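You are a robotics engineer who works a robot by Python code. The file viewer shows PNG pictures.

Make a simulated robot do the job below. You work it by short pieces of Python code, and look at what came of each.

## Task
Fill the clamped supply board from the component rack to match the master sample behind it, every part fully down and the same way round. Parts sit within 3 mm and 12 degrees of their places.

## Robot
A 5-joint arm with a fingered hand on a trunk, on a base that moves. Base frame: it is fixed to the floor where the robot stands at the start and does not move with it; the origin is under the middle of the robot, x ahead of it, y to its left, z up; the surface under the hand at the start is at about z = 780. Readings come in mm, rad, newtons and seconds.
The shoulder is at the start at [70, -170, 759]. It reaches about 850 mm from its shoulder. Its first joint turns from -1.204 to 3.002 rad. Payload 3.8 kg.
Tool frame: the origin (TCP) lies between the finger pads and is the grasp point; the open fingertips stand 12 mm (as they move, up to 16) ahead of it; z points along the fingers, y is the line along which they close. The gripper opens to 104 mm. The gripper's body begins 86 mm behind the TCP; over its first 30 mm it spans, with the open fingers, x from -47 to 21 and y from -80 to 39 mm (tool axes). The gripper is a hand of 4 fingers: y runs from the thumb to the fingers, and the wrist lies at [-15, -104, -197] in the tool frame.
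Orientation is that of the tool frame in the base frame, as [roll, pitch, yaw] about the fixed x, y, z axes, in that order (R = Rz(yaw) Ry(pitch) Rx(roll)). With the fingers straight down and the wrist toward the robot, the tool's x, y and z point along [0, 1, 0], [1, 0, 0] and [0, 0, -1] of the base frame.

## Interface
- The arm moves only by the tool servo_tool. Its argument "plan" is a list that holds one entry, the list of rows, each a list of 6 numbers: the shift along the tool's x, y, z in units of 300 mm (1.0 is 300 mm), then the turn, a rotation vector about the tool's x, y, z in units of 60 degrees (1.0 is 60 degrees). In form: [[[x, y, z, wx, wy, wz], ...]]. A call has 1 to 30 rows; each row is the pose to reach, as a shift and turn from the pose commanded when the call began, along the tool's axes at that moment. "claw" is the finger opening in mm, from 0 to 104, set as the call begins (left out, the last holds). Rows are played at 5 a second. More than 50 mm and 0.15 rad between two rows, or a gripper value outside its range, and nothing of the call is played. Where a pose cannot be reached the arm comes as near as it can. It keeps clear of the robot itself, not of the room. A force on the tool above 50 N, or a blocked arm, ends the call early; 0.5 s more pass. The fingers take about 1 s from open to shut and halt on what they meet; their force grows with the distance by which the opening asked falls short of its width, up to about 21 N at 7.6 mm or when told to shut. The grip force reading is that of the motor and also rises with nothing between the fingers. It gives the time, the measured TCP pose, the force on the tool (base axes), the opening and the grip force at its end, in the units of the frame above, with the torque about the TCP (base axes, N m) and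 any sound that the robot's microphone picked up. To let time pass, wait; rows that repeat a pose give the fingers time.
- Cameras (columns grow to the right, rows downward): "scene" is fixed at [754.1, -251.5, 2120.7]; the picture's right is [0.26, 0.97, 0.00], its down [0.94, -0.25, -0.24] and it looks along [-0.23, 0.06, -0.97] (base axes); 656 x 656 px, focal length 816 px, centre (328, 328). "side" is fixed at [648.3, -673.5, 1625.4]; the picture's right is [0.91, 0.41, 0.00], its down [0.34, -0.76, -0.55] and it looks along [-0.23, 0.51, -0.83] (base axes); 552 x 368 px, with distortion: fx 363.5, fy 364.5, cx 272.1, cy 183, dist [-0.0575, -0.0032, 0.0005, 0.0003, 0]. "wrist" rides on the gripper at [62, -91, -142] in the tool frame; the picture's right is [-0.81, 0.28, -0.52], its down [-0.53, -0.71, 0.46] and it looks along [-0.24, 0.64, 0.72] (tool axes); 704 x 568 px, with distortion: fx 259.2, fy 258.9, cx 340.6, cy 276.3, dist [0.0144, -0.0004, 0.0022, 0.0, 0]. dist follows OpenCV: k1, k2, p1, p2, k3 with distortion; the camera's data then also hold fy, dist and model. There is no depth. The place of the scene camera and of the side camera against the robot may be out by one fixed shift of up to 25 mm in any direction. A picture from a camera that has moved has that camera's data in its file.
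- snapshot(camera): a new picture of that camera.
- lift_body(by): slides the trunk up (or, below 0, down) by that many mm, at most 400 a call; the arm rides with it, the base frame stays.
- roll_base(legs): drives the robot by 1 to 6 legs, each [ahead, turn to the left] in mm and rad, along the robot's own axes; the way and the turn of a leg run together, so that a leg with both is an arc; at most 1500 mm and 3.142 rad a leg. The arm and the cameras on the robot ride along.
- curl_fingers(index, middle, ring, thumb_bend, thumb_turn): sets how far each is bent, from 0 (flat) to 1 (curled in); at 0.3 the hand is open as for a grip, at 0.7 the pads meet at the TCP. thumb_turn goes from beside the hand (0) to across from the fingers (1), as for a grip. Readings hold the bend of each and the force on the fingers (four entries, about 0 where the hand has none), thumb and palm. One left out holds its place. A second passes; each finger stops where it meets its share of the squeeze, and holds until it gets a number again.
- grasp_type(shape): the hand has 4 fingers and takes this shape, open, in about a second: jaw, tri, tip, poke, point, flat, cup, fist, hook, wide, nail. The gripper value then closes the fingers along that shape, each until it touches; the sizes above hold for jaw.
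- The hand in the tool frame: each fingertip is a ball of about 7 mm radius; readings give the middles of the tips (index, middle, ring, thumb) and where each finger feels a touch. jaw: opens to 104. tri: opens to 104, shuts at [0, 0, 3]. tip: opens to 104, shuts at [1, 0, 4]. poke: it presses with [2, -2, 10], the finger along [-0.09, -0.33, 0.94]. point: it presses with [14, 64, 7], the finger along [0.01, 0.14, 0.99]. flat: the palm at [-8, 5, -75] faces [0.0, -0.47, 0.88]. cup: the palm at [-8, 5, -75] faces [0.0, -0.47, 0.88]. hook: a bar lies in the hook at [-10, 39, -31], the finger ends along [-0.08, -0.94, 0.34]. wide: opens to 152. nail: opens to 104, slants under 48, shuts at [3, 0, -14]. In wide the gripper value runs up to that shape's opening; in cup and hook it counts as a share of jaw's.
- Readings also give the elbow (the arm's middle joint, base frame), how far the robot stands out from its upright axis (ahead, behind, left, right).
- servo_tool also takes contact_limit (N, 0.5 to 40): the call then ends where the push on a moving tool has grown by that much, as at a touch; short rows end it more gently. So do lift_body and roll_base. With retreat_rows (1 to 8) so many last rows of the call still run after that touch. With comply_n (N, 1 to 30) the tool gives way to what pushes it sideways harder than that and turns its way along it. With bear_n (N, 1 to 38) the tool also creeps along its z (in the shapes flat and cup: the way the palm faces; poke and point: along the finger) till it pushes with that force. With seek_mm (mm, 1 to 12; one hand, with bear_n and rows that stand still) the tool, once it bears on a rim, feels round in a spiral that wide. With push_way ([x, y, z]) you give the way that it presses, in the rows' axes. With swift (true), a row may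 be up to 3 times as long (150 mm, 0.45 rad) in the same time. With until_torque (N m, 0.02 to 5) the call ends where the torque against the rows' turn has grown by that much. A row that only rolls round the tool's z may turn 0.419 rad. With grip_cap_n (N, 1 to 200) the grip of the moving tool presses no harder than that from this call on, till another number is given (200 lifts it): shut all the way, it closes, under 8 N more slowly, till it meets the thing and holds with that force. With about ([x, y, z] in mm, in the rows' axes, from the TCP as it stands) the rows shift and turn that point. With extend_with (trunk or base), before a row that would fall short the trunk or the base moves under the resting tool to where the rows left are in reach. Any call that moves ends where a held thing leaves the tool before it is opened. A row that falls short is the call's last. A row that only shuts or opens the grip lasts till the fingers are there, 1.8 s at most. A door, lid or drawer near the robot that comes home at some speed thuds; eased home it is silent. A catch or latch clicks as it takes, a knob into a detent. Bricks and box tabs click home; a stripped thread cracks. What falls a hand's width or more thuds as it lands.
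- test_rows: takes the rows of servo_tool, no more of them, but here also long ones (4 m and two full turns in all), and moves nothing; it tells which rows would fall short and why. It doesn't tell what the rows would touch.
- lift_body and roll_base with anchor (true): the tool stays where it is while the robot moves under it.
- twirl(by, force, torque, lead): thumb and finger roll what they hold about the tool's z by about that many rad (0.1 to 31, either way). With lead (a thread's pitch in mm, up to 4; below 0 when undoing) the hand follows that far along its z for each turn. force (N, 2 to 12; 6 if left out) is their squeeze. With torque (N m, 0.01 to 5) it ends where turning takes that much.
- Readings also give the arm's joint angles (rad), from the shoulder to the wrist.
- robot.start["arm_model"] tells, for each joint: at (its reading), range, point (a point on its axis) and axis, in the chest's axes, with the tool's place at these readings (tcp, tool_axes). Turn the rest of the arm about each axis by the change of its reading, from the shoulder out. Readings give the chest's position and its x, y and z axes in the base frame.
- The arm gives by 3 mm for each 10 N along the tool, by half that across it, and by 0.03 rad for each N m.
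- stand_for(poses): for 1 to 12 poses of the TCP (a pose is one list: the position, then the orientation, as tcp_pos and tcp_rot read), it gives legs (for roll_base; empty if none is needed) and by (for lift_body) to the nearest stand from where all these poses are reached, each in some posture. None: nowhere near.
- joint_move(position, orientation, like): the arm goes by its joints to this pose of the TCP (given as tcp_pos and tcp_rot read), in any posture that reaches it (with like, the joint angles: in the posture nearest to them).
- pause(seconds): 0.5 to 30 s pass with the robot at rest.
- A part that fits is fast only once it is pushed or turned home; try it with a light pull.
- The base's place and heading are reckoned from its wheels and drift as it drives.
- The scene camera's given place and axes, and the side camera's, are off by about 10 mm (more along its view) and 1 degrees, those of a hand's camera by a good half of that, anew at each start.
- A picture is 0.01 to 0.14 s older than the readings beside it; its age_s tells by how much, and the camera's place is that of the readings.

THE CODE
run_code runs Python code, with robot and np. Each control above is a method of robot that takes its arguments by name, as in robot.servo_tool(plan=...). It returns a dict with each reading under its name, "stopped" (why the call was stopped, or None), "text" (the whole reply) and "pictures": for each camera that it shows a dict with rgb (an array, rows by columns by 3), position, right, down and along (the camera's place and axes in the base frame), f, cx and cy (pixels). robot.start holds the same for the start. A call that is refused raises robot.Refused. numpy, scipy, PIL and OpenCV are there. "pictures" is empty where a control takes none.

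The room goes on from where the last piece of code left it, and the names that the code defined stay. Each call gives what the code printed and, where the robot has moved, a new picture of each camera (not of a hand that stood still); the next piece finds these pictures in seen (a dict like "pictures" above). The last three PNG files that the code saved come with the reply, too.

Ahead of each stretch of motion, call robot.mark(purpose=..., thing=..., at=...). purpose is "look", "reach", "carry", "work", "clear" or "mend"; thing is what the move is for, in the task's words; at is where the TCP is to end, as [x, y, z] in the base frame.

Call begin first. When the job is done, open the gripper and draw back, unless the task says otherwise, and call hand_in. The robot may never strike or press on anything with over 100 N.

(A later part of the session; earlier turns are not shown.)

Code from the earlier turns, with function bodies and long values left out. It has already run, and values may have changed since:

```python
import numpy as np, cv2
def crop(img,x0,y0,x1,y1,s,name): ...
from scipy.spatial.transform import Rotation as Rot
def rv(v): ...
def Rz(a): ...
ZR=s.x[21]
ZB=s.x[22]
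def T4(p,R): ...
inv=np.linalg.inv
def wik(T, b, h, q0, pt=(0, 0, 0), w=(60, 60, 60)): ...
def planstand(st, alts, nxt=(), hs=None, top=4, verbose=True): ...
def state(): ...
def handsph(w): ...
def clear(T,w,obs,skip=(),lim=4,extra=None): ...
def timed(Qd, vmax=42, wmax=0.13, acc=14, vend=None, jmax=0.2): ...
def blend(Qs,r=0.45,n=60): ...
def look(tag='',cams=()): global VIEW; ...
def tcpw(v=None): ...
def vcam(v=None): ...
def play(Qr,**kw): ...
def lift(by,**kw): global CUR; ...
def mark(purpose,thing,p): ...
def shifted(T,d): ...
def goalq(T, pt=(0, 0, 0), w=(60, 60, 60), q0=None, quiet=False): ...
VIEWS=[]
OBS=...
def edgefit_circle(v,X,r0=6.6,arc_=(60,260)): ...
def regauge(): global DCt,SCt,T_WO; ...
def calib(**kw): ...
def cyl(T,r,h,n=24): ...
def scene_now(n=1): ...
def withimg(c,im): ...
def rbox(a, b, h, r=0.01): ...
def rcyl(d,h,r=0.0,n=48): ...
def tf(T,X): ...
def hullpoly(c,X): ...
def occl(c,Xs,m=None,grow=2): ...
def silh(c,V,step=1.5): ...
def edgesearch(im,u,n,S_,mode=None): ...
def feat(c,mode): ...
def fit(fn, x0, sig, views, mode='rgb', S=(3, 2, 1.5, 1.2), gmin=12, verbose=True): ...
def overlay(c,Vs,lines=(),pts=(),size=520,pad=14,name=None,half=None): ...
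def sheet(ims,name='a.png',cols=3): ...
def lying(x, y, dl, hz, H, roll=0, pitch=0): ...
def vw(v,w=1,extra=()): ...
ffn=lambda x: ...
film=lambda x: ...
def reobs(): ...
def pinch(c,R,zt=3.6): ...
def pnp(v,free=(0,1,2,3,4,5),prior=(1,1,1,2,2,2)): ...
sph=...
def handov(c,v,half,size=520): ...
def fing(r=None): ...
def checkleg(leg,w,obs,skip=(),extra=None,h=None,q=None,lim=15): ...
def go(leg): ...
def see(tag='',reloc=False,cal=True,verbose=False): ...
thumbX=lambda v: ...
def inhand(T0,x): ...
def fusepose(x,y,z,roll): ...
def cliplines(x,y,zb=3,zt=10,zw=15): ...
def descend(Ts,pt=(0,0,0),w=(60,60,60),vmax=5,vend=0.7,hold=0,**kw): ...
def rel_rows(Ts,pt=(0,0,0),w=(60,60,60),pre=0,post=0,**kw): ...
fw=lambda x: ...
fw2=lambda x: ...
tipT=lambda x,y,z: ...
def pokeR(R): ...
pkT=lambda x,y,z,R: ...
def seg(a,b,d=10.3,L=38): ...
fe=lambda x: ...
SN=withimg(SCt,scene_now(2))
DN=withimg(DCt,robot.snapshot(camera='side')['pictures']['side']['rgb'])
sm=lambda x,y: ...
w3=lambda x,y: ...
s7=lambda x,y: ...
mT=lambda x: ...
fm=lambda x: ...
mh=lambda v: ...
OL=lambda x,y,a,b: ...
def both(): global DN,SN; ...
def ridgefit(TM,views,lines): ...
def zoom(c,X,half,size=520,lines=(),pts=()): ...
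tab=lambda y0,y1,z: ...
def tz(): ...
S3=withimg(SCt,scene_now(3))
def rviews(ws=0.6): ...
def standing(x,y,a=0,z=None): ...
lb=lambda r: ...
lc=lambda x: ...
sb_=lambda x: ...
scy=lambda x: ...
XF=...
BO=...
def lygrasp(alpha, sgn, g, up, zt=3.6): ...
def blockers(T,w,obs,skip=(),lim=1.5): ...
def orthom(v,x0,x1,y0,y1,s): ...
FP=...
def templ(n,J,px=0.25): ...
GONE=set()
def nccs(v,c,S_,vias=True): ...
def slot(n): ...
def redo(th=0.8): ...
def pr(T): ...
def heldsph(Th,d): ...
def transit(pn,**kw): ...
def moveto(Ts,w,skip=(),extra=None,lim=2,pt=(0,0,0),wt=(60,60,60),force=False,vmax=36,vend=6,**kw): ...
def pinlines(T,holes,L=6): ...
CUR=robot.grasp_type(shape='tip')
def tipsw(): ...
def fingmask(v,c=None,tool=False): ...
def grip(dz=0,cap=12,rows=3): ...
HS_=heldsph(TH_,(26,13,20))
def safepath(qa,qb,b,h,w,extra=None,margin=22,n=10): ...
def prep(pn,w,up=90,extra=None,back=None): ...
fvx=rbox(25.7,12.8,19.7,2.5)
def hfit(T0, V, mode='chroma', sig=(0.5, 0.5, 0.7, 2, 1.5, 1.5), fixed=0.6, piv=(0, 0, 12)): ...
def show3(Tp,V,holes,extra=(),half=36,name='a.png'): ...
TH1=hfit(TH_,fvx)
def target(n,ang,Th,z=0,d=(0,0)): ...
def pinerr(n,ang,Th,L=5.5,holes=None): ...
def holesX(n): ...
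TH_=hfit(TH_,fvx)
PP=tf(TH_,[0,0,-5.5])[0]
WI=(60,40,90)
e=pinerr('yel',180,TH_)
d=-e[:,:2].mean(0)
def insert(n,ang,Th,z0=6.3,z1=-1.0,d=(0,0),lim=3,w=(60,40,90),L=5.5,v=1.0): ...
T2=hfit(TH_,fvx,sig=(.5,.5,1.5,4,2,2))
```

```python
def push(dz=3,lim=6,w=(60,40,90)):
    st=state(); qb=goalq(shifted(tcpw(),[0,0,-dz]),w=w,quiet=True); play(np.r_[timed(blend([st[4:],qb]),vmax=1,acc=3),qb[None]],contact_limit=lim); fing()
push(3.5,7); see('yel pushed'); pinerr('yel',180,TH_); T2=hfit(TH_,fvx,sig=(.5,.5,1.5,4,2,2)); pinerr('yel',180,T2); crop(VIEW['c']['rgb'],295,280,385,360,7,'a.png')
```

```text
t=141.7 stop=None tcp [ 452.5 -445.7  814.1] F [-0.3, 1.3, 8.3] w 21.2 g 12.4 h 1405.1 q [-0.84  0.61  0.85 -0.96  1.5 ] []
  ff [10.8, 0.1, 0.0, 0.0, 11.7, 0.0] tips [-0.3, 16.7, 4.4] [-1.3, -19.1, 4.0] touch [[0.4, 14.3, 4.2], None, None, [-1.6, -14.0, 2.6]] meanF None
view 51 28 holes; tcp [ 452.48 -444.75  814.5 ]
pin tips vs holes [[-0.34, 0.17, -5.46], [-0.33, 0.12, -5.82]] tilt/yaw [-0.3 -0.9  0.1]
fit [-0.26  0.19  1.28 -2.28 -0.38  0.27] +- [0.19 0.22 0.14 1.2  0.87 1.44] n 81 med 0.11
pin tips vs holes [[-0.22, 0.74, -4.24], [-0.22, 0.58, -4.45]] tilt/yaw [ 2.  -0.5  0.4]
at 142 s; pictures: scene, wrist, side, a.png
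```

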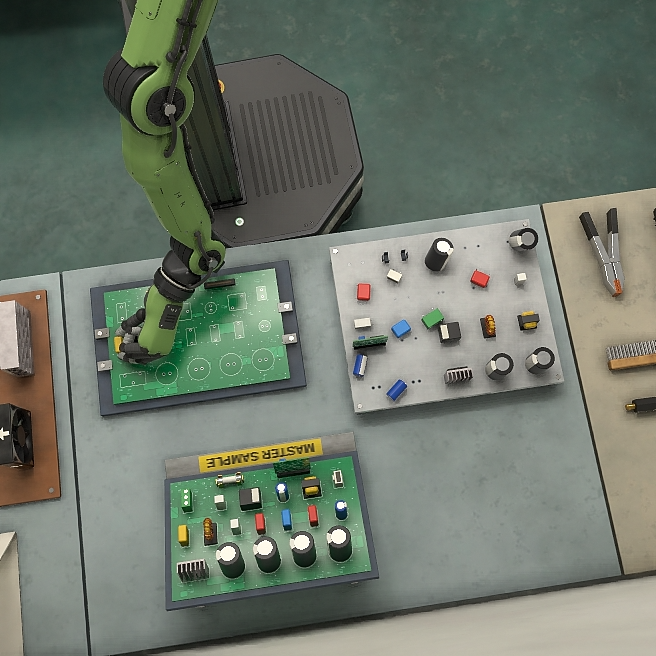

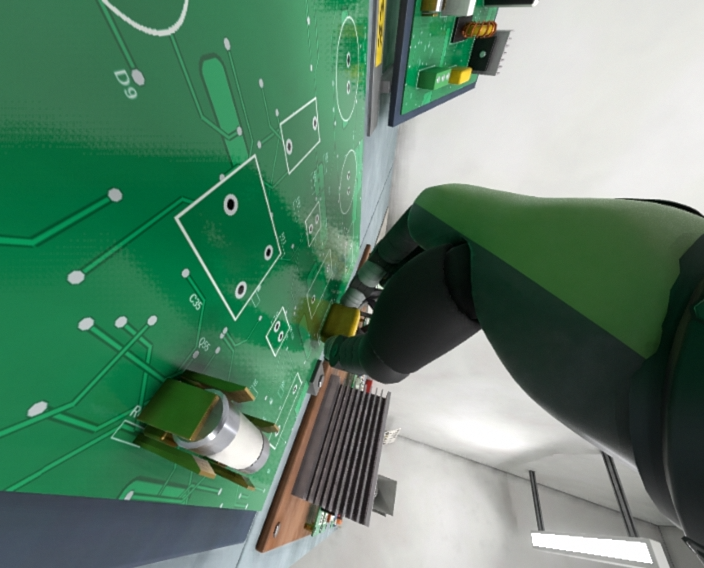

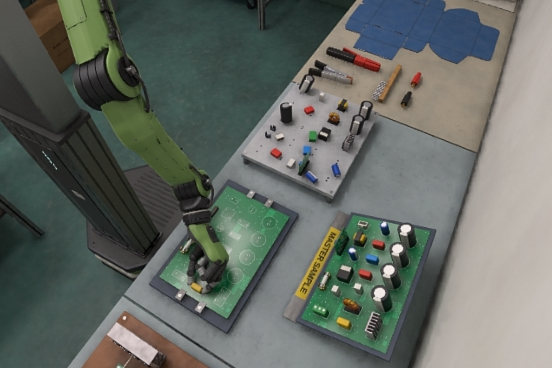

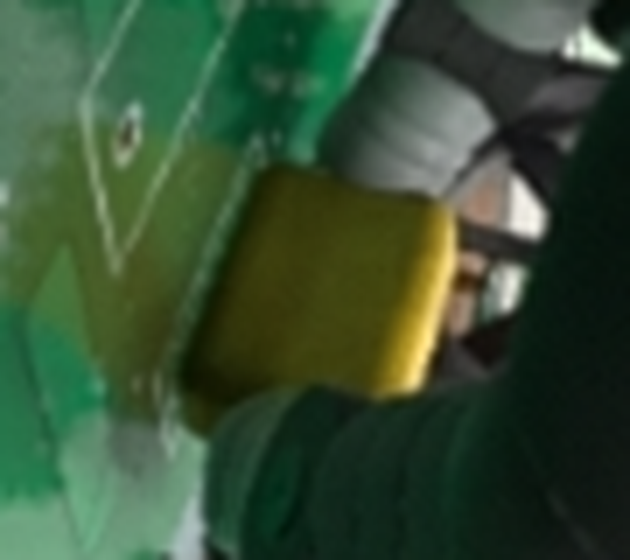

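```python
def release(name,w,up=(0,0,28),pre=None):
    mark('clear',name,tcpw()[:3,3]+up); st=state(); F=CUR.get('mean force') or CUR['contact_force']; pre=max(0,F[2])*0.2 if pre is None else pre
    qa=goalq(shifted(tcpw(),[0,0,pre]),quiet=True); qb=goalq(shifted(tcpw(),np.array(up)+[0,0,pre]),q0=qa,w=(30,30,30),quiet=True)
    play(np.r_[[qa]*4,timed(blend([qa,qb]),vmax=20,acc=7)],claw=w); see(name+' released')
def seated(n,ang,V,mode='chroma',cen=None,half=36,zs=1.0):
    both(); c0=slot(n) if cen is None else cen; Vs=V if isinstance(V,list) else [V]
    g=lambda x:T4([c0[0]+x[0],c0[1]+x[1],ZB+x[2]],rv(np.radians(x[3:]))@Rz(np.radians(ang))); Tw=tcpw(); tp=VIEW['tips']; hs=handsph(tp[0,1]-tp[3,1]-14)
    Xs=[tf(Tw,s_[:3]+(s_[3]+1)*sph[::3]) for k in('index','thumb','middle','ring','palm') for s_ in hs[k][::2]]
    x=fit(lambda x:[tf(g(x),v) for v in Vs],np.zeros(6),[1,1,zs,2,2,2],[(vcam(),fingmask(VIEW),1)]+[(c,occl(c,Xs,grow=0),.6) for c in(SN,DN)],mode=mode,S=(2,1.5,1.2))
    show3(g(np.zeros(6)),V,[],half=half); return x
def done(n,key=None): GONE.add(n); ob=BO[n]; T=ob[1].copy(); T[2,3]=ZB; OBS['B_'+n]=(ob[0],T,ob[2])
release('yellow film capacitor',36); done('yel'); fvx=rbox(25.8,12.6,20.2,2.5); seated('yel',180,fvx)
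c9=vcam(VIEWS[46]); cb=lambda x:[tf(lying(x[0],x[1],x[2],x[6],x[5],0,x[7]),rbox(x[3],x[4],x[5],.3))]
xc=fit(cb,[406.4,11.6,144.7,22,12,16.5,8,0],[2,2,4,1,2,1,2,10],[vw(VIEWS[i]) for i in(3,4,6,9,43,44,46)]+[(S3,None,.6)])
sheet([overlay(vcam(VIEWS[i]),cb(xc),lines=pinlines(lying(*xc[:3],xc[6],xc[5],0,xc[7]),FP['conn'][0]),size=400) for i in(4,9,46)],'b.png')
```

```text
t=143.7 stop=None tcp [ 452.  -446.2  841.5] F [-0.8, 0.1, -1.0] w 35.2 g 0.1 h 1405.7 q [-0.98  0.64  1.05 -1.06  1.58] []
view 52 40 holes; tcp [ 452.91 -445.1   841.41]
fit [-0.22  0.25  0.57  1.46 -0.35  1.41] +- [0.2  0.35 0.11 1.02 0.48 1.06] n 128 med 0.13
fit [406.46  12.11 144.67  21.48  11.45  17.21   8.25  -1.37] +- [0.04 0.03 0.17 0.06 0.26 0.15 0.11 0.77] n 502 med 0.14
at 144 s; pictures: scene, wrist, side, a.png, b.png
```

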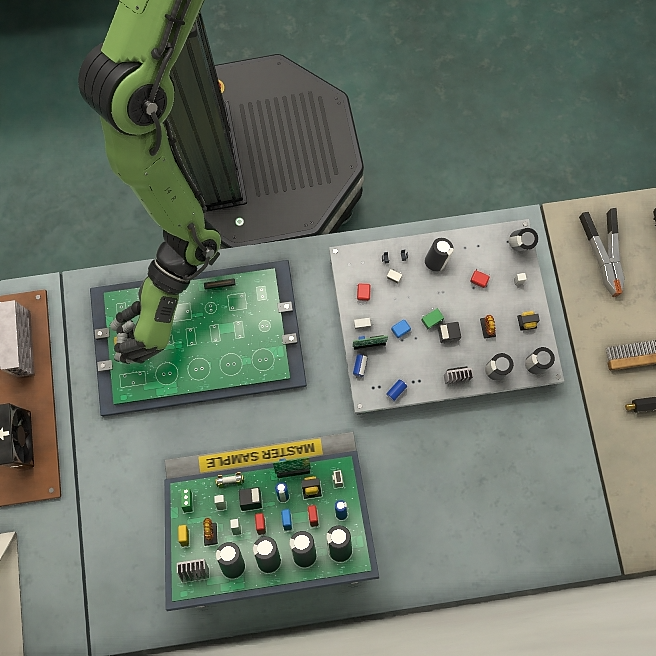

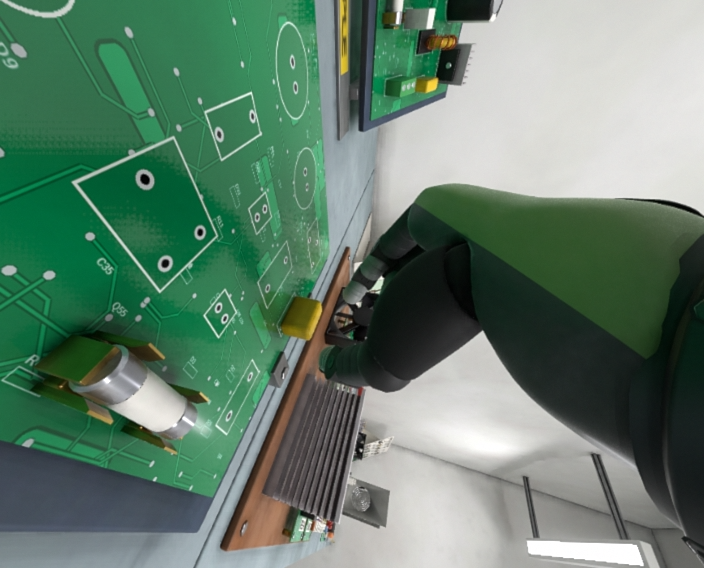

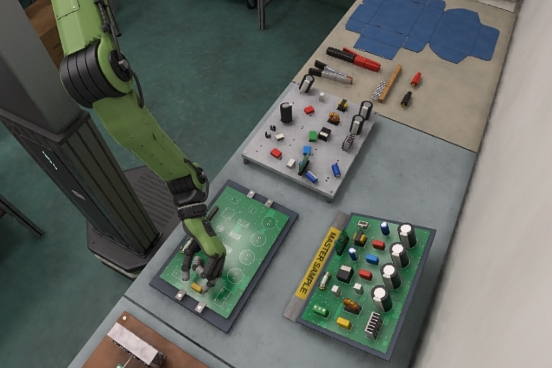

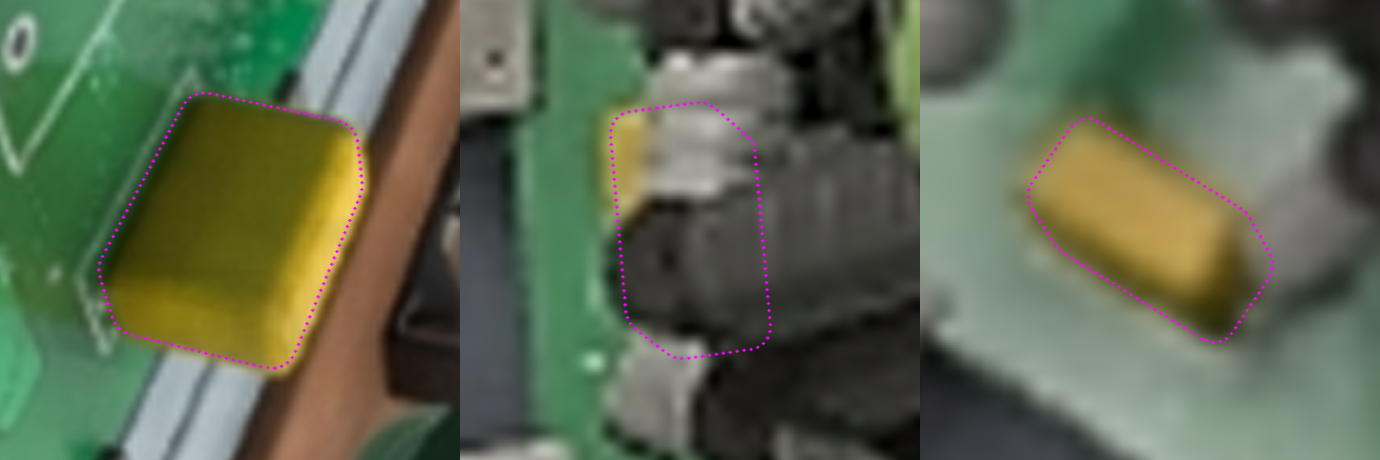

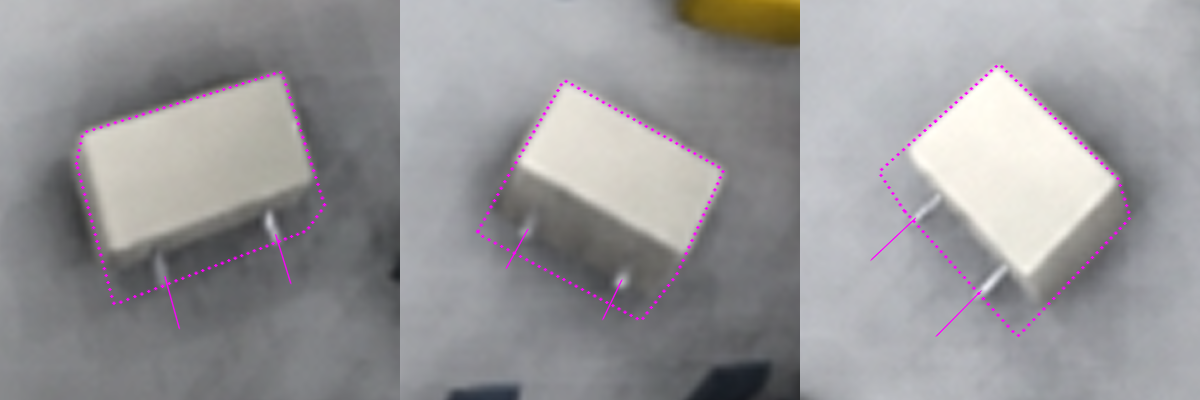

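```python
face=lambda x:[tf(lying(x[0],x[1],x[2],x[5],x[4],x[7],x[6]),np.array([[a*x[3]/2,0,b*x[4]] for a in(-1,1) for b in(0,1)]))]
xc=fit(face,[407.6,10.9,144.7,21.6,14,14,0,0],[2,2,4,1,1,2,10,4],[vw(VIEWS[i]) for i in(3,4,6,9,43,44,46)]+[(S3,None,.6)],S=(1.5,1.2))
Tr=lying(xc[0],xc[1],xc[2],xc[5],xc[4],xc[7],xc[6])@T4([0,6,0],np.eye(3)); VC=rbox(21.7,12,xc[4],.3)
sheet([overlay(vcam(VIEWS[i]),[tf(Tr,VC)],lines=pinlines(Tr,FP['conn'][0],5),size=400) for i in(4,9,46)],'b.png'); print(Tr[:3,3]-[0,0,ZR])
Gc=lygrasp(34,-1,9.3,9.6-(Tr@[0,0,9.3,1])[2]+ZR); TGr=Tr@Gc; TPl=standing(*slot('conn'),180,ZB)@Gc
print(clear(TGr,30,OBS,('conn',),lim=5),clear(TPl,28,OBS,lim=6))
Gt=lygrasp(32,-1,11,2.2); Ttm=lying(*XF['term'][:3],7.4,18.4)
pl=planstand(state(),[pr(TGr)],[[pr(TPl)],[pr(Ttm@Gt)],[pr(standing(*slot('term'),180,ZB)@Gt)]],top=4)
```

```text
fit [407.98  11.02 144.54  21.64  13.71  13.55   0.29  -0.48] +- [0.02 0.02 0.13 0.04 0.04 0.05 0.42 0.3 ] n 515 med 0.09
[402.395  14.94    7.519]
[(np.float64(0.5), 'nails', 'rack'), (np.float64(2.3), 'index', 'rack'), (np.float64(2.5), 'thumb', 'rack')] [(np.float64(1.3), 'nails', 'board'), (np.float64(1.5), 'thumb', 'board'), (np.float64(1.9), 'index', 'board'), (np.float64(2.1), 'index', 'clampb')]
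c=21.27 alt0 leg -97,7.6 base -128,-297,101 h 1406 q [-0.64  0.89  0.84  0.57  1.84] k 3.8 kz 2.8 e 0.00
c=22.55 alt0 leg -296,23.9 base -64,-485,117 h 1406 q [-0.51  0.89  0.73  0.41  2.  ] k 3.7 kz 2.3 e 0.00
c=22.77 alt0 leg -192,9.9 base -113,-391,103 h 1366 q [-0.65  1.02  1.02  0.37  1.99] k 4.1 kz 2.8 e 0.00
c=23.53 alt0 leg 176,-20.2 base -119,-27,73 h 1366 q [-0.9   1.04  1.17  0.67  1.65] k 4.4 kz 3.9 e 0.00
at 144 s; pictures: b.png
```

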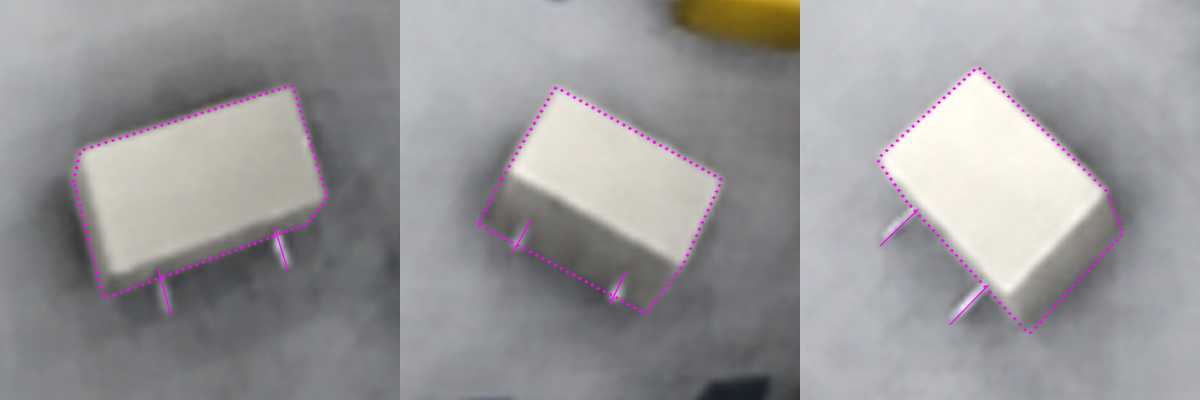

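```python
def trim(T,tol=1.0,pt=(0,0,0)):
    st=state(); q,e,a=wik(T,st[:3],st[3],PN['st'][4:],pt=pt)
    if np.linalg.norm(a)<tol: print('residual',a.round(1)); return
    hs=np.arange(-60,61,4.); hs=hs[st[3]+hs<1484]; er=[np.linalg.norm(wik(T,st[:3],st[3]+d,q,pt=pt)[2]) for d in hs]; k=int(np.argmin(np.array(er)+np.abs(hs)*.004)); print('residual',a.round(1),'trunk',hs[k],'->',round(er[k],1))
    if hs[k] and er[k]<np.linalg.norm(a)-.5:
        assert not clear(shifted(tcpw(),[0,0,hs[k]]),36,OBS,lim=8)
        lift(hs[k]); see('trim')
def goto(pn,w,ups=(85,110,140),extra=None,back=None,**kw):
    global PN
    for up in ups:
        if prep(pn,w,up=up,extra=extra,back=back): break
    else: raise Exception('no clear transit')
    PN=pn; transit(pn,**kw); trim(pn['T'])
mark('reach','white connector',TGr[:3,3]); goto(pl[0],31,claw=31)
moveto([shifted(TGr,[0,0,22])],31); see('conn hover')
x2=fit(face,xc,[2,2,4,0,0,0,0,0],[(vcam(),fingmask(VIEW),1),vw(VIEWS[-2])],S=(1.5,1.2))
overlay(vcam(),[tf(Tr,VC)],lines=pinlines(Tr,FP['conn'][0],5),size=400,name='a.png');
```

```text
rows 24 dh 0 arm path ({}, (120, 'socket')) min sv 0.13 drive ({}, (158, 'card'), -128) end [412.   8. 924.] []
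t=148.8 stop=None tcp [436.7  30.3 921.3] F [0.5, -0.3, 0.4] w 27.7 g 0.0 h 1405.7 q [-0.83  1.12  0.89  0.84  2.09] []
t=150.3 stop=None tcp [411.9   5.1 923.2] F [0.0, -0.6, 0.5] w 27.7 g 0.0 h 1405.5 q [-0.83  1.12  0.89  0.84  2.09] []
base [-128.2 -296.5] 100.13
relocate score 1.7/6 shift [-1.25 -0.5 ] deg 0.25
view 53 2 holes; tcp [413.47   6.36 923.49]
stand [-128. -294.] 99.9 planned [-128. -297.] 100.7
residual [ 0.1 -0.2 -0.2]
ori err [-1.3  2.3  2.2] near {}
t=151.8 stop=None tcp [411.2   9.5 860.6] F [0.3, 0.0, -0.3] w 27.7 g 0.2 h 1406.2 q [-0.72  0.96  0.92  0.58  1.92] []
view 54 4 holes; tcp [411.29  10.55 861.06]
fit [407.94  10.87 144.55  21.64  13.71  13.55   0.29  -0.48] +- [0.08 0.08 0.72 0.   0.   0.   0.   0.  ] n 31 med 0.08
at 152 s; pictures: scene, wrist, side, a.png
```

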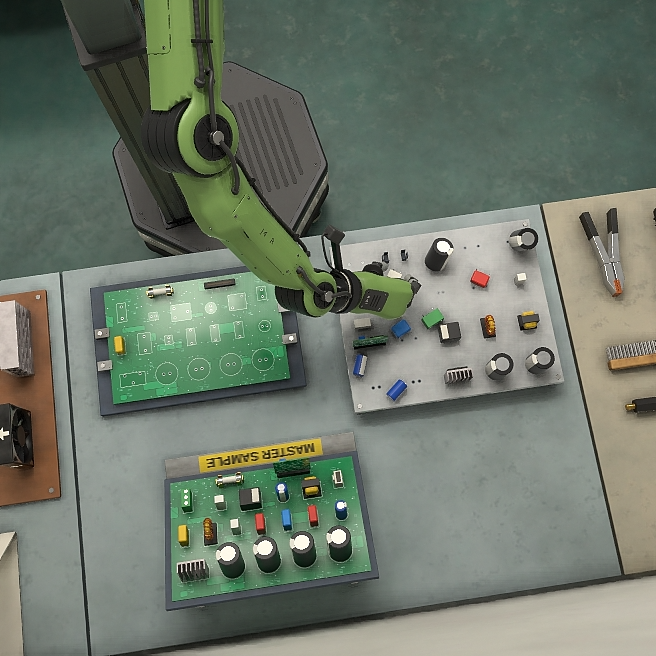

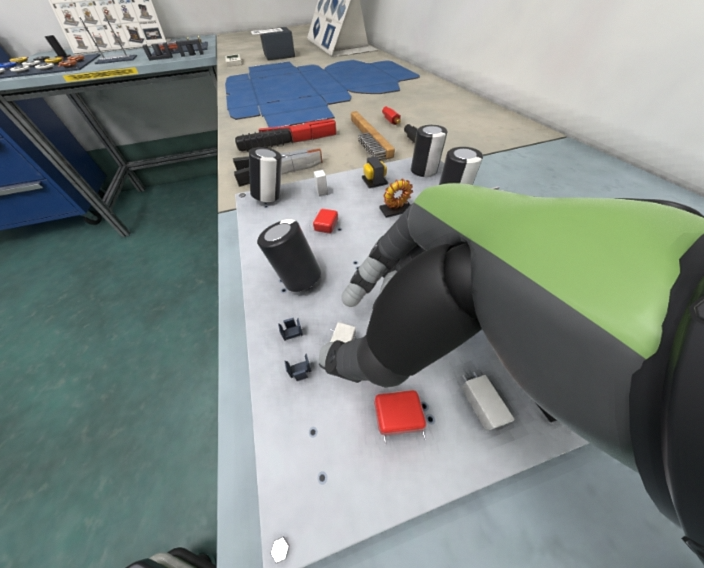

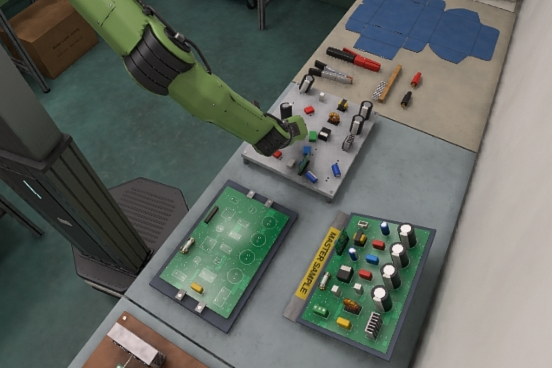

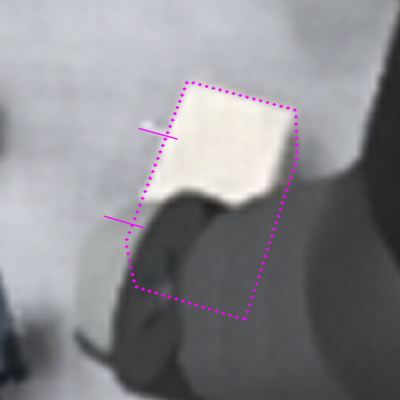

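```python
import time, inspect
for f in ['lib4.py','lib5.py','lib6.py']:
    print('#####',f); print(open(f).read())
```

```text
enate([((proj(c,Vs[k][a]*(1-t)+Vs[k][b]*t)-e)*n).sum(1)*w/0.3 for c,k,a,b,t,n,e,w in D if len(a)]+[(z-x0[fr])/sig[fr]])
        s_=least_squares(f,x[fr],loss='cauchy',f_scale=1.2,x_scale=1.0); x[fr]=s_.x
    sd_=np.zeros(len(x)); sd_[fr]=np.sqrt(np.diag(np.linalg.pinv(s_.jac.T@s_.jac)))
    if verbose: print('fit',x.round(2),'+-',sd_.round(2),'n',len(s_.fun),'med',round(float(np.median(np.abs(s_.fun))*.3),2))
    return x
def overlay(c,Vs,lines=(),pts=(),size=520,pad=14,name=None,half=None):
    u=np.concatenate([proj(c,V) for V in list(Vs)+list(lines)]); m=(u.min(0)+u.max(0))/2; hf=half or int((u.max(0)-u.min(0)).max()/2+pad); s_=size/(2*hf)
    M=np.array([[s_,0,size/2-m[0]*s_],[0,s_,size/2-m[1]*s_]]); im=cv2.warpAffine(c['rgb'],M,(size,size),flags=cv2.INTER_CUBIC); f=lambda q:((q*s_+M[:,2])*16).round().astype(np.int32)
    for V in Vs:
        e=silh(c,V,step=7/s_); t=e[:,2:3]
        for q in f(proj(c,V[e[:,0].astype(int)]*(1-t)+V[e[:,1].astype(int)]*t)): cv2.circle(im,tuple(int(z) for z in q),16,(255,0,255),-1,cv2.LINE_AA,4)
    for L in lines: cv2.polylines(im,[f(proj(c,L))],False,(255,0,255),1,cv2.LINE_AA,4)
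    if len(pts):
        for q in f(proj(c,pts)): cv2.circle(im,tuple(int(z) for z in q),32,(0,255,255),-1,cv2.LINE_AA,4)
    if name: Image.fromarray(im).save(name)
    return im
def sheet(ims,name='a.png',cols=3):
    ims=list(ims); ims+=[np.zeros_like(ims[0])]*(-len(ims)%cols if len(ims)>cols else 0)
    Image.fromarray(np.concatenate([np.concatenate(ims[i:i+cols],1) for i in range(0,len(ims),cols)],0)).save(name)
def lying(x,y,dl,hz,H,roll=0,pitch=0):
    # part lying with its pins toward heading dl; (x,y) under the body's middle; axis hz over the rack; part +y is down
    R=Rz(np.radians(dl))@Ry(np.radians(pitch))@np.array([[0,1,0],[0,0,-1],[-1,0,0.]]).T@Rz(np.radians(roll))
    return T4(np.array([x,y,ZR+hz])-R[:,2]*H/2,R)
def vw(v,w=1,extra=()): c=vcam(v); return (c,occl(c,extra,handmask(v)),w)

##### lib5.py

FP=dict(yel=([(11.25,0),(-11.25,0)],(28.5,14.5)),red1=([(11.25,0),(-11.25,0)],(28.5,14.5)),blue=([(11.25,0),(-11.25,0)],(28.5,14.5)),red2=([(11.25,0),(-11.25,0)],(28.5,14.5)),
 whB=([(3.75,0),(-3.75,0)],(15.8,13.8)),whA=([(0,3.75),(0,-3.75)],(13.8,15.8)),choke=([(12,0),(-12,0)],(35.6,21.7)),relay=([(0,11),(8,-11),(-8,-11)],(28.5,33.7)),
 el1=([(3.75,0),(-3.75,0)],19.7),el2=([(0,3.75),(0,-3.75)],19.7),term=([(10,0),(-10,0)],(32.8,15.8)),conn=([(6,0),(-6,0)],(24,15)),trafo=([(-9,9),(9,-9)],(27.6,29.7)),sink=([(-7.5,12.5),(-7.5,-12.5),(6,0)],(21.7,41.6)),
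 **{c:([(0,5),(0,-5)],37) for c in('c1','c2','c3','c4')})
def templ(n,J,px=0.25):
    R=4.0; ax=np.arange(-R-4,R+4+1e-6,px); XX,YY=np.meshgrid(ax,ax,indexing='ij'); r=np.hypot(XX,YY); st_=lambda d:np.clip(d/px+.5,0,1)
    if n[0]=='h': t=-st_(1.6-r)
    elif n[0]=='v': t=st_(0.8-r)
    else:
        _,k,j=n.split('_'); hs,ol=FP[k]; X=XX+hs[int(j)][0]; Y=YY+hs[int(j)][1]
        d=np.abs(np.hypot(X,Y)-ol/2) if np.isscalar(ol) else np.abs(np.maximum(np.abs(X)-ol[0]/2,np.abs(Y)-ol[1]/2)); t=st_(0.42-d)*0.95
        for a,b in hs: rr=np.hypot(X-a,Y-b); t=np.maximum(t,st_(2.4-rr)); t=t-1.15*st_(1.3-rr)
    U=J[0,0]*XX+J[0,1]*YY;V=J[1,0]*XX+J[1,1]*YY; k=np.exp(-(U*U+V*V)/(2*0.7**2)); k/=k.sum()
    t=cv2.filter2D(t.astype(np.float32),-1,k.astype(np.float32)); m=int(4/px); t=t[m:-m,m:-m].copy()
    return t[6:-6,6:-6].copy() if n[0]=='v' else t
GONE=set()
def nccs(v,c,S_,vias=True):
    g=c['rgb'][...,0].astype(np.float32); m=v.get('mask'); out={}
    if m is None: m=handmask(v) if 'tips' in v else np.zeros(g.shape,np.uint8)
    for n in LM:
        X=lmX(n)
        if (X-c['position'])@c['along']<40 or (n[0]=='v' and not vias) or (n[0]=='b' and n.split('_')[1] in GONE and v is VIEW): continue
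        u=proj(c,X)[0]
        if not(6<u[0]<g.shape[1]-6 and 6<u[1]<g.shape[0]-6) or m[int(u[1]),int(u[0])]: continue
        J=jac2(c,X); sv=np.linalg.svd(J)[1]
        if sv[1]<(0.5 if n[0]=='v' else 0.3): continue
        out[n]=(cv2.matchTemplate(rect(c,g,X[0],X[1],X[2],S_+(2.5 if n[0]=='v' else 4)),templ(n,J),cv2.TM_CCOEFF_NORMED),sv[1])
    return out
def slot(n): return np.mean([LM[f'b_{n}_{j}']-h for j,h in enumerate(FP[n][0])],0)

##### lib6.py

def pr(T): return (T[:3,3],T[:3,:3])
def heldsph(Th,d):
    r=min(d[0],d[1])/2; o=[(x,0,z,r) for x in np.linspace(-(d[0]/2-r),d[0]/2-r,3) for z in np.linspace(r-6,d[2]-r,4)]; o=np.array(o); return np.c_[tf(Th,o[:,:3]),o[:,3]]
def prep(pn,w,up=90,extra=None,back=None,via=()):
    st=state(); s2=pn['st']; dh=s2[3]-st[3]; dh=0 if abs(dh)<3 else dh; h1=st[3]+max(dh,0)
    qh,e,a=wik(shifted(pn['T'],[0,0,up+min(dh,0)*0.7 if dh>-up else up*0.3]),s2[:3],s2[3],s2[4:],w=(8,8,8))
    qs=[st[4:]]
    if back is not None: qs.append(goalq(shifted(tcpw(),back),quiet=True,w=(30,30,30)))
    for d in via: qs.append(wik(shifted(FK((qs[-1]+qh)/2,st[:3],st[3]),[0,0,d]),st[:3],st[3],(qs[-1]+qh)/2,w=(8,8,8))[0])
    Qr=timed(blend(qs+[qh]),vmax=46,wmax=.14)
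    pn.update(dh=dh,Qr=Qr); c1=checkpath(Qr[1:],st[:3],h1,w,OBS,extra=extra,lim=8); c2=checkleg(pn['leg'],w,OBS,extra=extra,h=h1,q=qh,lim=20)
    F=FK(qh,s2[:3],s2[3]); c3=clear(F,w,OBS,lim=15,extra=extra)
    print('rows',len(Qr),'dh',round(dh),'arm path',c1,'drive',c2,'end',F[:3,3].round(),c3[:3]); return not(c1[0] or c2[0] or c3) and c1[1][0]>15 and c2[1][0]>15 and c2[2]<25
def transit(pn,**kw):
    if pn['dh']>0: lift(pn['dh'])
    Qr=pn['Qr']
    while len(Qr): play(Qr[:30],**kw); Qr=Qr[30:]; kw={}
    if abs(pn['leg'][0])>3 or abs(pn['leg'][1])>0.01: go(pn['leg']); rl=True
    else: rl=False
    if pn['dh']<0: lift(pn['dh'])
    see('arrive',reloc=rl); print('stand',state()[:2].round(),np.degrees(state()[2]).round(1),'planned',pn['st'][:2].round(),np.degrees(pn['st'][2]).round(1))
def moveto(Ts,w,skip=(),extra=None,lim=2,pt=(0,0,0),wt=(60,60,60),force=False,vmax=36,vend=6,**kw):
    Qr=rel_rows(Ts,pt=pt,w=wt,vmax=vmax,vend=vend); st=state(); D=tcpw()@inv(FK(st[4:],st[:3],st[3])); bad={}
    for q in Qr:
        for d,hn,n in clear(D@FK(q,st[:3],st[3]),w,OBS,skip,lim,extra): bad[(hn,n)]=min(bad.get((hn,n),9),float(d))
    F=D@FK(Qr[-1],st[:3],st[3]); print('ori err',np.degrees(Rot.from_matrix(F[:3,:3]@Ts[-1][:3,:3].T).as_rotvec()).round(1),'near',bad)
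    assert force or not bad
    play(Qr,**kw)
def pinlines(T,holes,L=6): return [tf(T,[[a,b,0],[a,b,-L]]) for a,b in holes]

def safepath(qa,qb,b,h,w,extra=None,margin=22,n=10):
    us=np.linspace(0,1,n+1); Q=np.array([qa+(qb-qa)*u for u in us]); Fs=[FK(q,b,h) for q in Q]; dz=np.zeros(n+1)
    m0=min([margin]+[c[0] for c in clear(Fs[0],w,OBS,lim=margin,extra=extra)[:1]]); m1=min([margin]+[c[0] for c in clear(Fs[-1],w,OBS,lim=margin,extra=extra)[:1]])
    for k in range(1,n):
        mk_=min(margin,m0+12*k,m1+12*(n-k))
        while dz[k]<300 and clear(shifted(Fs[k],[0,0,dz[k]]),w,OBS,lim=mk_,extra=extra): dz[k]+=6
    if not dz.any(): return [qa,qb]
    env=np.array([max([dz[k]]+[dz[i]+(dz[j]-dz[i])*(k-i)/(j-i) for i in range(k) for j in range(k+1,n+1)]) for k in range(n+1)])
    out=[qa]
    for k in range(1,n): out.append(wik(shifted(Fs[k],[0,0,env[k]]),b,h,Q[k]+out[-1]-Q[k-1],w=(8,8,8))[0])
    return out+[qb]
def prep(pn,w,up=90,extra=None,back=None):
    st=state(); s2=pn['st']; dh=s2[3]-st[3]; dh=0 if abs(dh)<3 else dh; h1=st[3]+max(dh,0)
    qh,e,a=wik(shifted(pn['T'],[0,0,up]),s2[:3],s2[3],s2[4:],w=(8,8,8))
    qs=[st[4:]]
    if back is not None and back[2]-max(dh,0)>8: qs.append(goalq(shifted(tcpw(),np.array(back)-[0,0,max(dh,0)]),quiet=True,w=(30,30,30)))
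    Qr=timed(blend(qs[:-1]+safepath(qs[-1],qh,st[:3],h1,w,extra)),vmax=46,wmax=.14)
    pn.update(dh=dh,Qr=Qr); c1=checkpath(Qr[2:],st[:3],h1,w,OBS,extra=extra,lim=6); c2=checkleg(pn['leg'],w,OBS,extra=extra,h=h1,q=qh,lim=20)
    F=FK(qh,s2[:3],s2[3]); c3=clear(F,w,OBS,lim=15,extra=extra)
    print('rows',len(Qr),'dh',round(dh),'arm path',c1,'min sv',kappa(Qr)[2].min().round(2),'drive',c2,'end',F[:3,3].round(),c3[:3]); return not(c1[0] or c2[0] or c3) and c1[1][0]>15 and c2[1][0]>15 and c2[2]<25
at 152 s; pictures: none, as the robot has not moved
```

View /tmp

```text
4.0K	/tmp
```

```python
mark('reach','white connector',TGr[:3,3])
descend([shifted(TGr,[0,0,10]),TGr],pt=(0,0,3.6),vend=1,contact_limit=3.5)
see('conn pregrasp'); print(tipsw().round(1)); print((inv(Tr)@tcpw()).round(2)); print(Gc.round(2))
overlay(vcam(),[tf(Tr,VC)],half=50,name='a.png',size=600);
```

```text
goal err [-0. -0.  0.] deg [ 0. -0. -0.] q [-0.64  0.89  0.85  0.57  1.83]
t=153.6 stop=None tcp [411.3   5.8 839.1] F [0.1, 0.3, -0.5] w 27.7 g 0.1 h 1406.2 q [-0.64  0.89  0.84  0.58  1.83] []
  ff [0.0, 0.0, 0.0, 0.0, 0.0, 0.0] tips [-0.4, 22.5, 3.8] [0.1, -23.0, 3.4] touch None meanF None
view 55 5 holes; tcp [411.58   7.33 839.42]
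tips [[423.1, 26.7, 9.3], [396.7, -10.4, 10.1]]
Traceback (most recent call last):
  File "code93", line 3, in <module>
    see('conn pregrasp'); print(tipsw().round(1)); print((inv(Tr)@tcpw()).round(2)); print(Gc.round(2))
                                ^^^^^^^^^^^^^
AttributeError: 'NoneType' object has no attribute 'round'
at 154 s; pictures: scene, wrist, side
```

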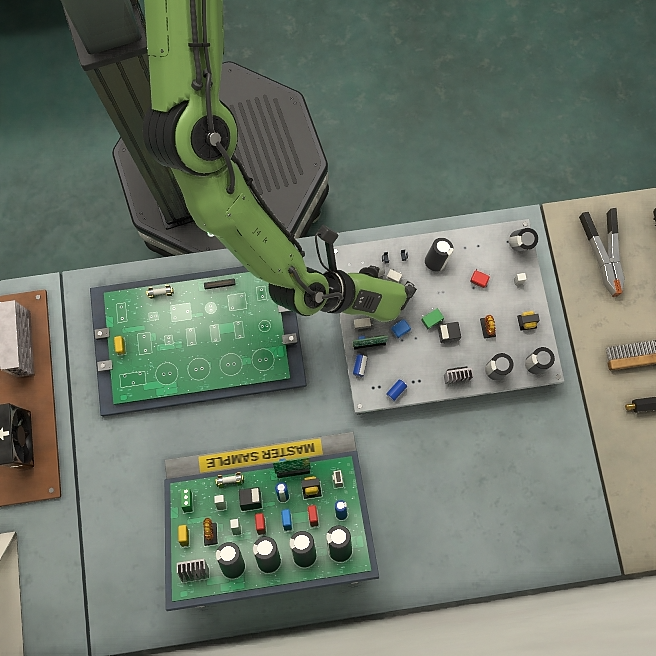

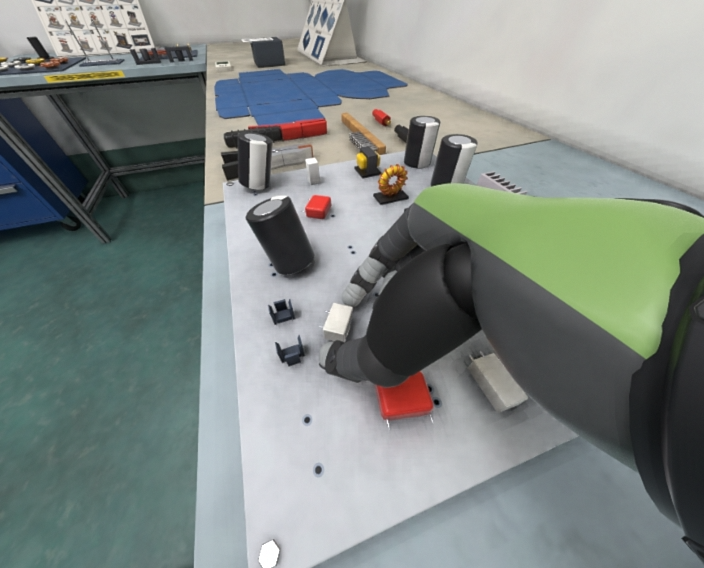

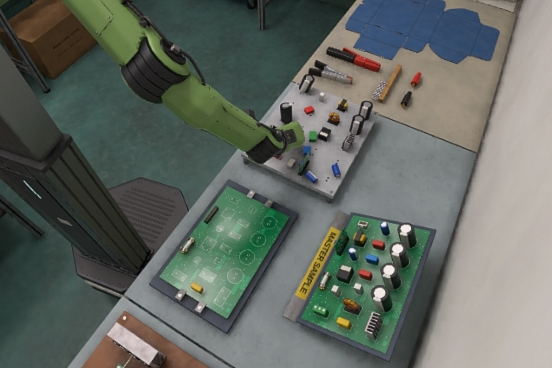

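```python
print((inv(Tr)@tcpw()).round(2)); print(Gc.round(2)); print((tcpw()[:3,3]-TGr[:3,3]).round(2))
overlay(vcam(),[tf(Tr,VC)],half=50,name='a.png',size=600);
```

```text
[[ 0.01 -1.   -0.    0.91]
 [-0.56 -0.    0.83 -5.14]
 [-0.83 -0.01 -0.56 11.92]
 [ 0.    0.    0.    1.  ]]
[[-0.   -1.    0.    0.  ]
 [-0.56  0.    0.83 -5.02]
 [-0.83  0.   -0.56 11.31]
 [ 0.    0.    0.    1.  ]]
[-0.04 -1.1   0.13]
at 154 s; pictures: a.png
```

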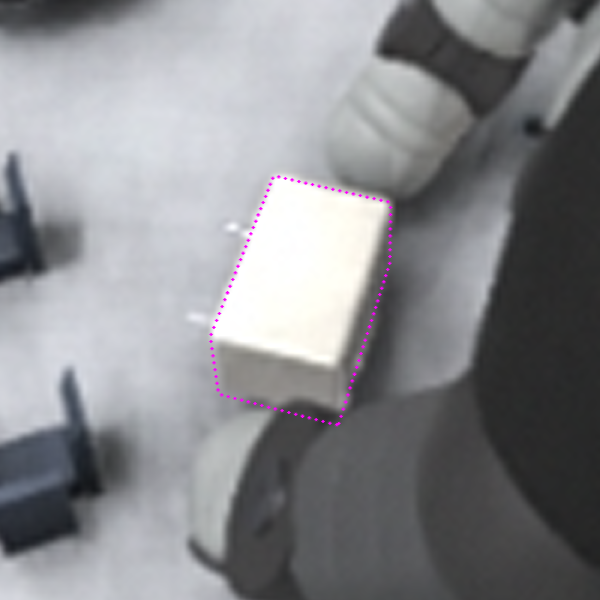

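```python
grip(-0.8); see('conn gripped'); tipsw()
print(xc)
overlay(vcam(),[tf(Tr,VC)],half=40,name='a.png',size=600);
```

```text
t=154.7 stop=None tcp [411.8   7.2 837.4] F [0.5, 0.3, 1.7] w 17.0 g 5.4 h 1406.2 q [-0.64  0.89  0.84  0.58  1.82] []
  ff [8.9, 0.0, 0.1, 0.0, 9.1, 0.0] tips [0.0, 15.3, 3.6] [1.1, -17.3, 2.7] touch [[0.1, 10.8, 4.2], None, None, [0.1, -11.8, 3.2]] meanF [-0.23, 0.15, 1.93]
view 56 5 holes; tcp [411.7    7.72 838.51]
tips [[418.9, 21.4, 8.9], [399.8, -5.0, 10.2]]
[407.984  11.022 144.541  21.637  13.713  13.554   0.294  -0.484]
at 155 s; pictures: scene, wrist, side, a.png
```

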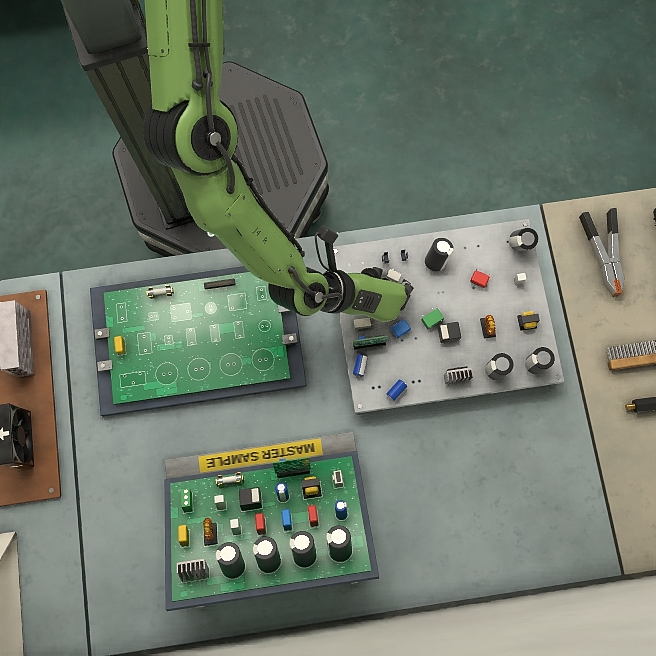

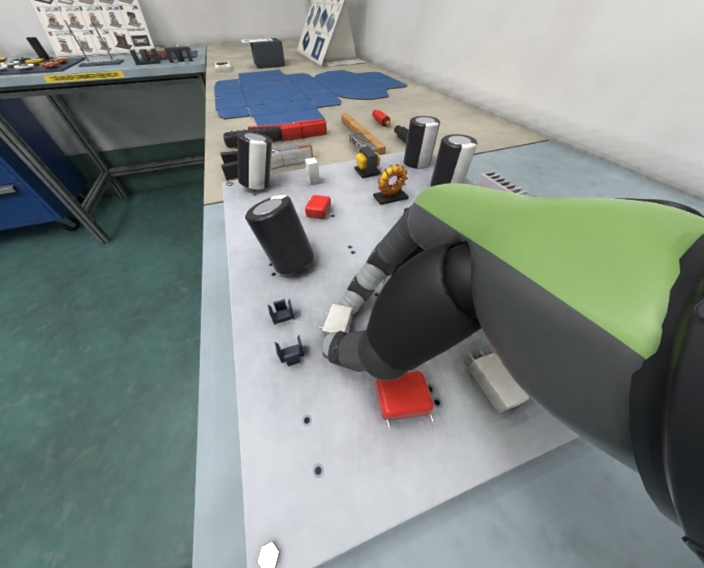

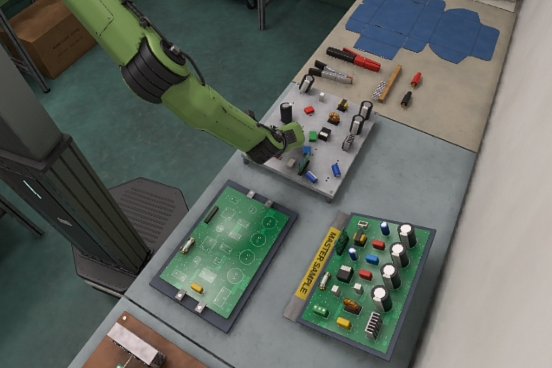

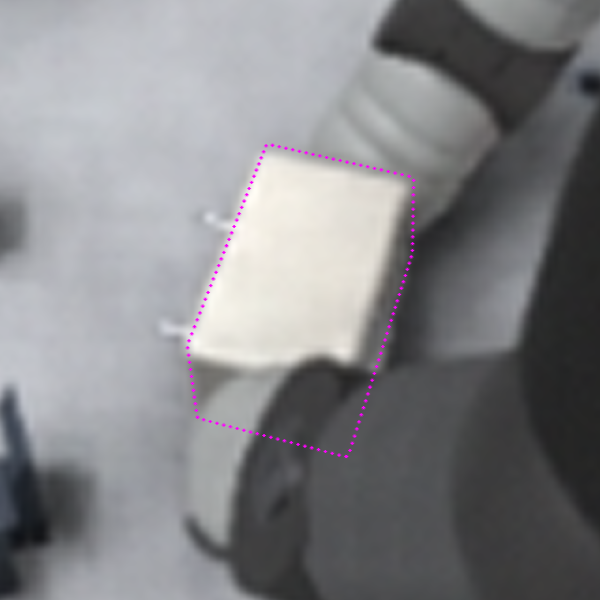

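```python
x=fit(face,xc,[1,1,2,.01,.01,.01,.5,.5],[(vcam(),fingmask(VIEW),1)],mode='rgb',S=(2.5,1.5,1.2))
Tr2=lying(x[0],x[1],x[2],x[5],x[4],x[7],x[6])@T4([0,6,0],np.eye(3))
overlay(vcam(),[tf(Tr2,VC)]+face(x),lines=pinlines(Tr2,FP['conn'][0],5),half=30,name='a.png',size=700);
TH_=inv(tcpw())@Tr2; print(inv(TH_).round(2)); HS_=heldsph(TH_,(22,12,14)); OBS.pop('conn',None)
TP=standing(*slot('conn'),180,ZB)@inv(TH_)
print(clear(TP,17,OBS,lim=6))
pl=planstand(state(),[pr(TP)],[[pr(Ttm@Gt)]],top=5)
```

```text
fit [407.44  10.42 145.13  21.64  13.71  13.55   0.39  -1.37] +- [0.05 0.07 0.4  0.01 0.01 0.01 0.47 0.62] n 59 med 0.08
[[ 0.01 -1.   -0.02 -0.26]
 [-0.56 -0.02  0.83 -4.27]
 [-0.83  0.01 -0.56 11.88]
 [ 0.    0.    0.    1.  ]]
[(np.float64(1.7), 'nails', 'board'), (np.float64(2.0), 'thumb', 'board'), (np.float64(2.5), 'index', 'board'), (np.float64(2.8), 'index', 'clampb')]
c=10.95 alt0 leg -0,-0.2 base -128,-296,100 h 1406 q [-0.4   0.62  1.14 -1.67  1.33] k 2.1 kz 1.9 e 0.00
c=12.08 alt0 leg -0,-4.6 base -128,-296,96 h 1366 q [-0.43  0.67  1.35 -1.82  1.28] k 2.2 kz 1.8 e 0.00
c=12.25 alt0 leg 0,4.9 base -128,-296,105 h 1446 q [-0.34  0.57  0.85 -1.48  1.36] k 2.2 kz 2.1 e 0.00
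c=12.58 alt0 leg -162,10.0 base -86,-452,110 h 1406 q [-0.09  0.61  0.82 -1.71  1.27] k 2.5 kz 2.0 e 0.00
c=12.92 alt0 leg 95,-14.1 base -133,-201,86 h 1326 q [-0.62  0.75  1.64 -1.87  1.29] k 2.3 kz 1.9 e 0.00
at 155 s; pictures: a.png
```

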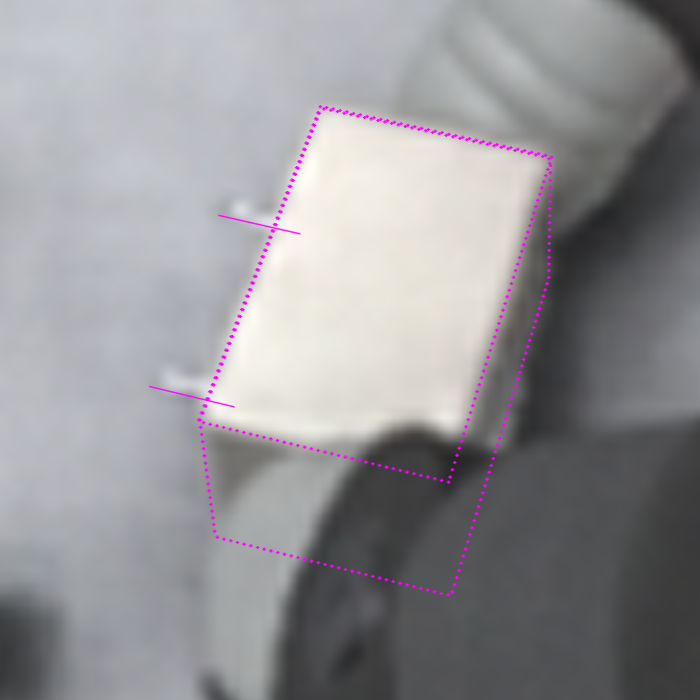

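```python
mark('carry','white connector',TP[:3,3])
goto(pl[0],17,ups=(50,70,90),extra=HS_,back=[0,0,45])
print(CUR['gripper_width']); TH1=hfit(TH_,VC,mode='rgb',piv=(0,0,7)); show3(tcpw()@TH1,VC,FP['conn'][0],half=30)
```

```text
rows 25 dh 0 arm path ({('index', 'clampa'): (-8.7, 17), ('held', 'clampa'): (-4.4, 17), ('thumb', 'board'): (-12.7, 16), ('thumb', 'clampa'): (-6.4, 14), ('nails', 'board'): (-9.8, 16), ('held', 'table'): (-9.1, 14), ('nails', 'table'): (-3.8, 14), ('index', 'table'): (-1.8, 14), ('thumb', 'table'): (-1.6, 14), ('held', 'board'): (-12.3, 17), ('index', 'board'): (-3.2, 17), ('nails', 'clampa'): (2.3, 17), ('thumb', 'clampb'): (4.3, 17)}, (92, 'rack')) min sv 0.3 drive ({}, (107, 'rack'), -128) end [ 395. -205.  862.] []
rows 26 dh 0 arm path ({('held', 'clampa'): (-8.2, 17), ('thumb', 'clampa'): (-8.6, 15), ('held', 'table'): (-4.8, 14), ('nails', 'table'): (-0.2, 14), ('index', 'table'): (1.9, 14), ('thumb', 'board'): (-4.3, 16), ('thumb', 'table'): (2.7, 14), ('nails', 'board'): (-5.8, 17), ('held', 'board'): (-4.9, 17), ('index', 'clampa'): (0.3, 17), ('index', 'board'): (1.9, 17), ('nails', 'clampa'): (1.1, 18)}, (101, 'rack')) min sv 0.29 drive ({}, (122, 'rack'), -128) end [ 395. -205.  882.] []
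rows 26 dh 0 arm path ({('held', 'clampa'): (-9.8, 17), ('thumb', 'clampa'): (-9.8, 16), ('nails', 'clampa'): (1.7, 16), ('held', 'table'): (-0.3, 14), ('nails', 'table'): (4.3, 14), ('thumb', 'board'): (0.7, 16), ('nails', 'board'): (0.3, 16), ('held', 'board'): (2.6, 17), ('index', 'clampa'): (2.5, 17)}, (110, 'rack')) min sv 0.3 drive ({}, (137, 'rack'), -128) end [ 395. -205.  902.] []
Traceback (most recent call last):
  File "code97", line 2, in <module>
    goto(pl[0],17,ups=(50,70,90),extra=HS_,back=[0,0,45])
    ~~~~^^^^^^^^^^^^^^^^^^^^^^^^^^^^^^^^^^^^^^^^^^^^^^^^^
  File "code88", line 13, in goto
    else: raise Exception('no clear transit')
          ^^^^^^^^^^^^^^^^^^^^^^^^^^^^^^^^^^^
Exception: no clear transit
at 155 s; pictures: none, as the robot has not moved
```

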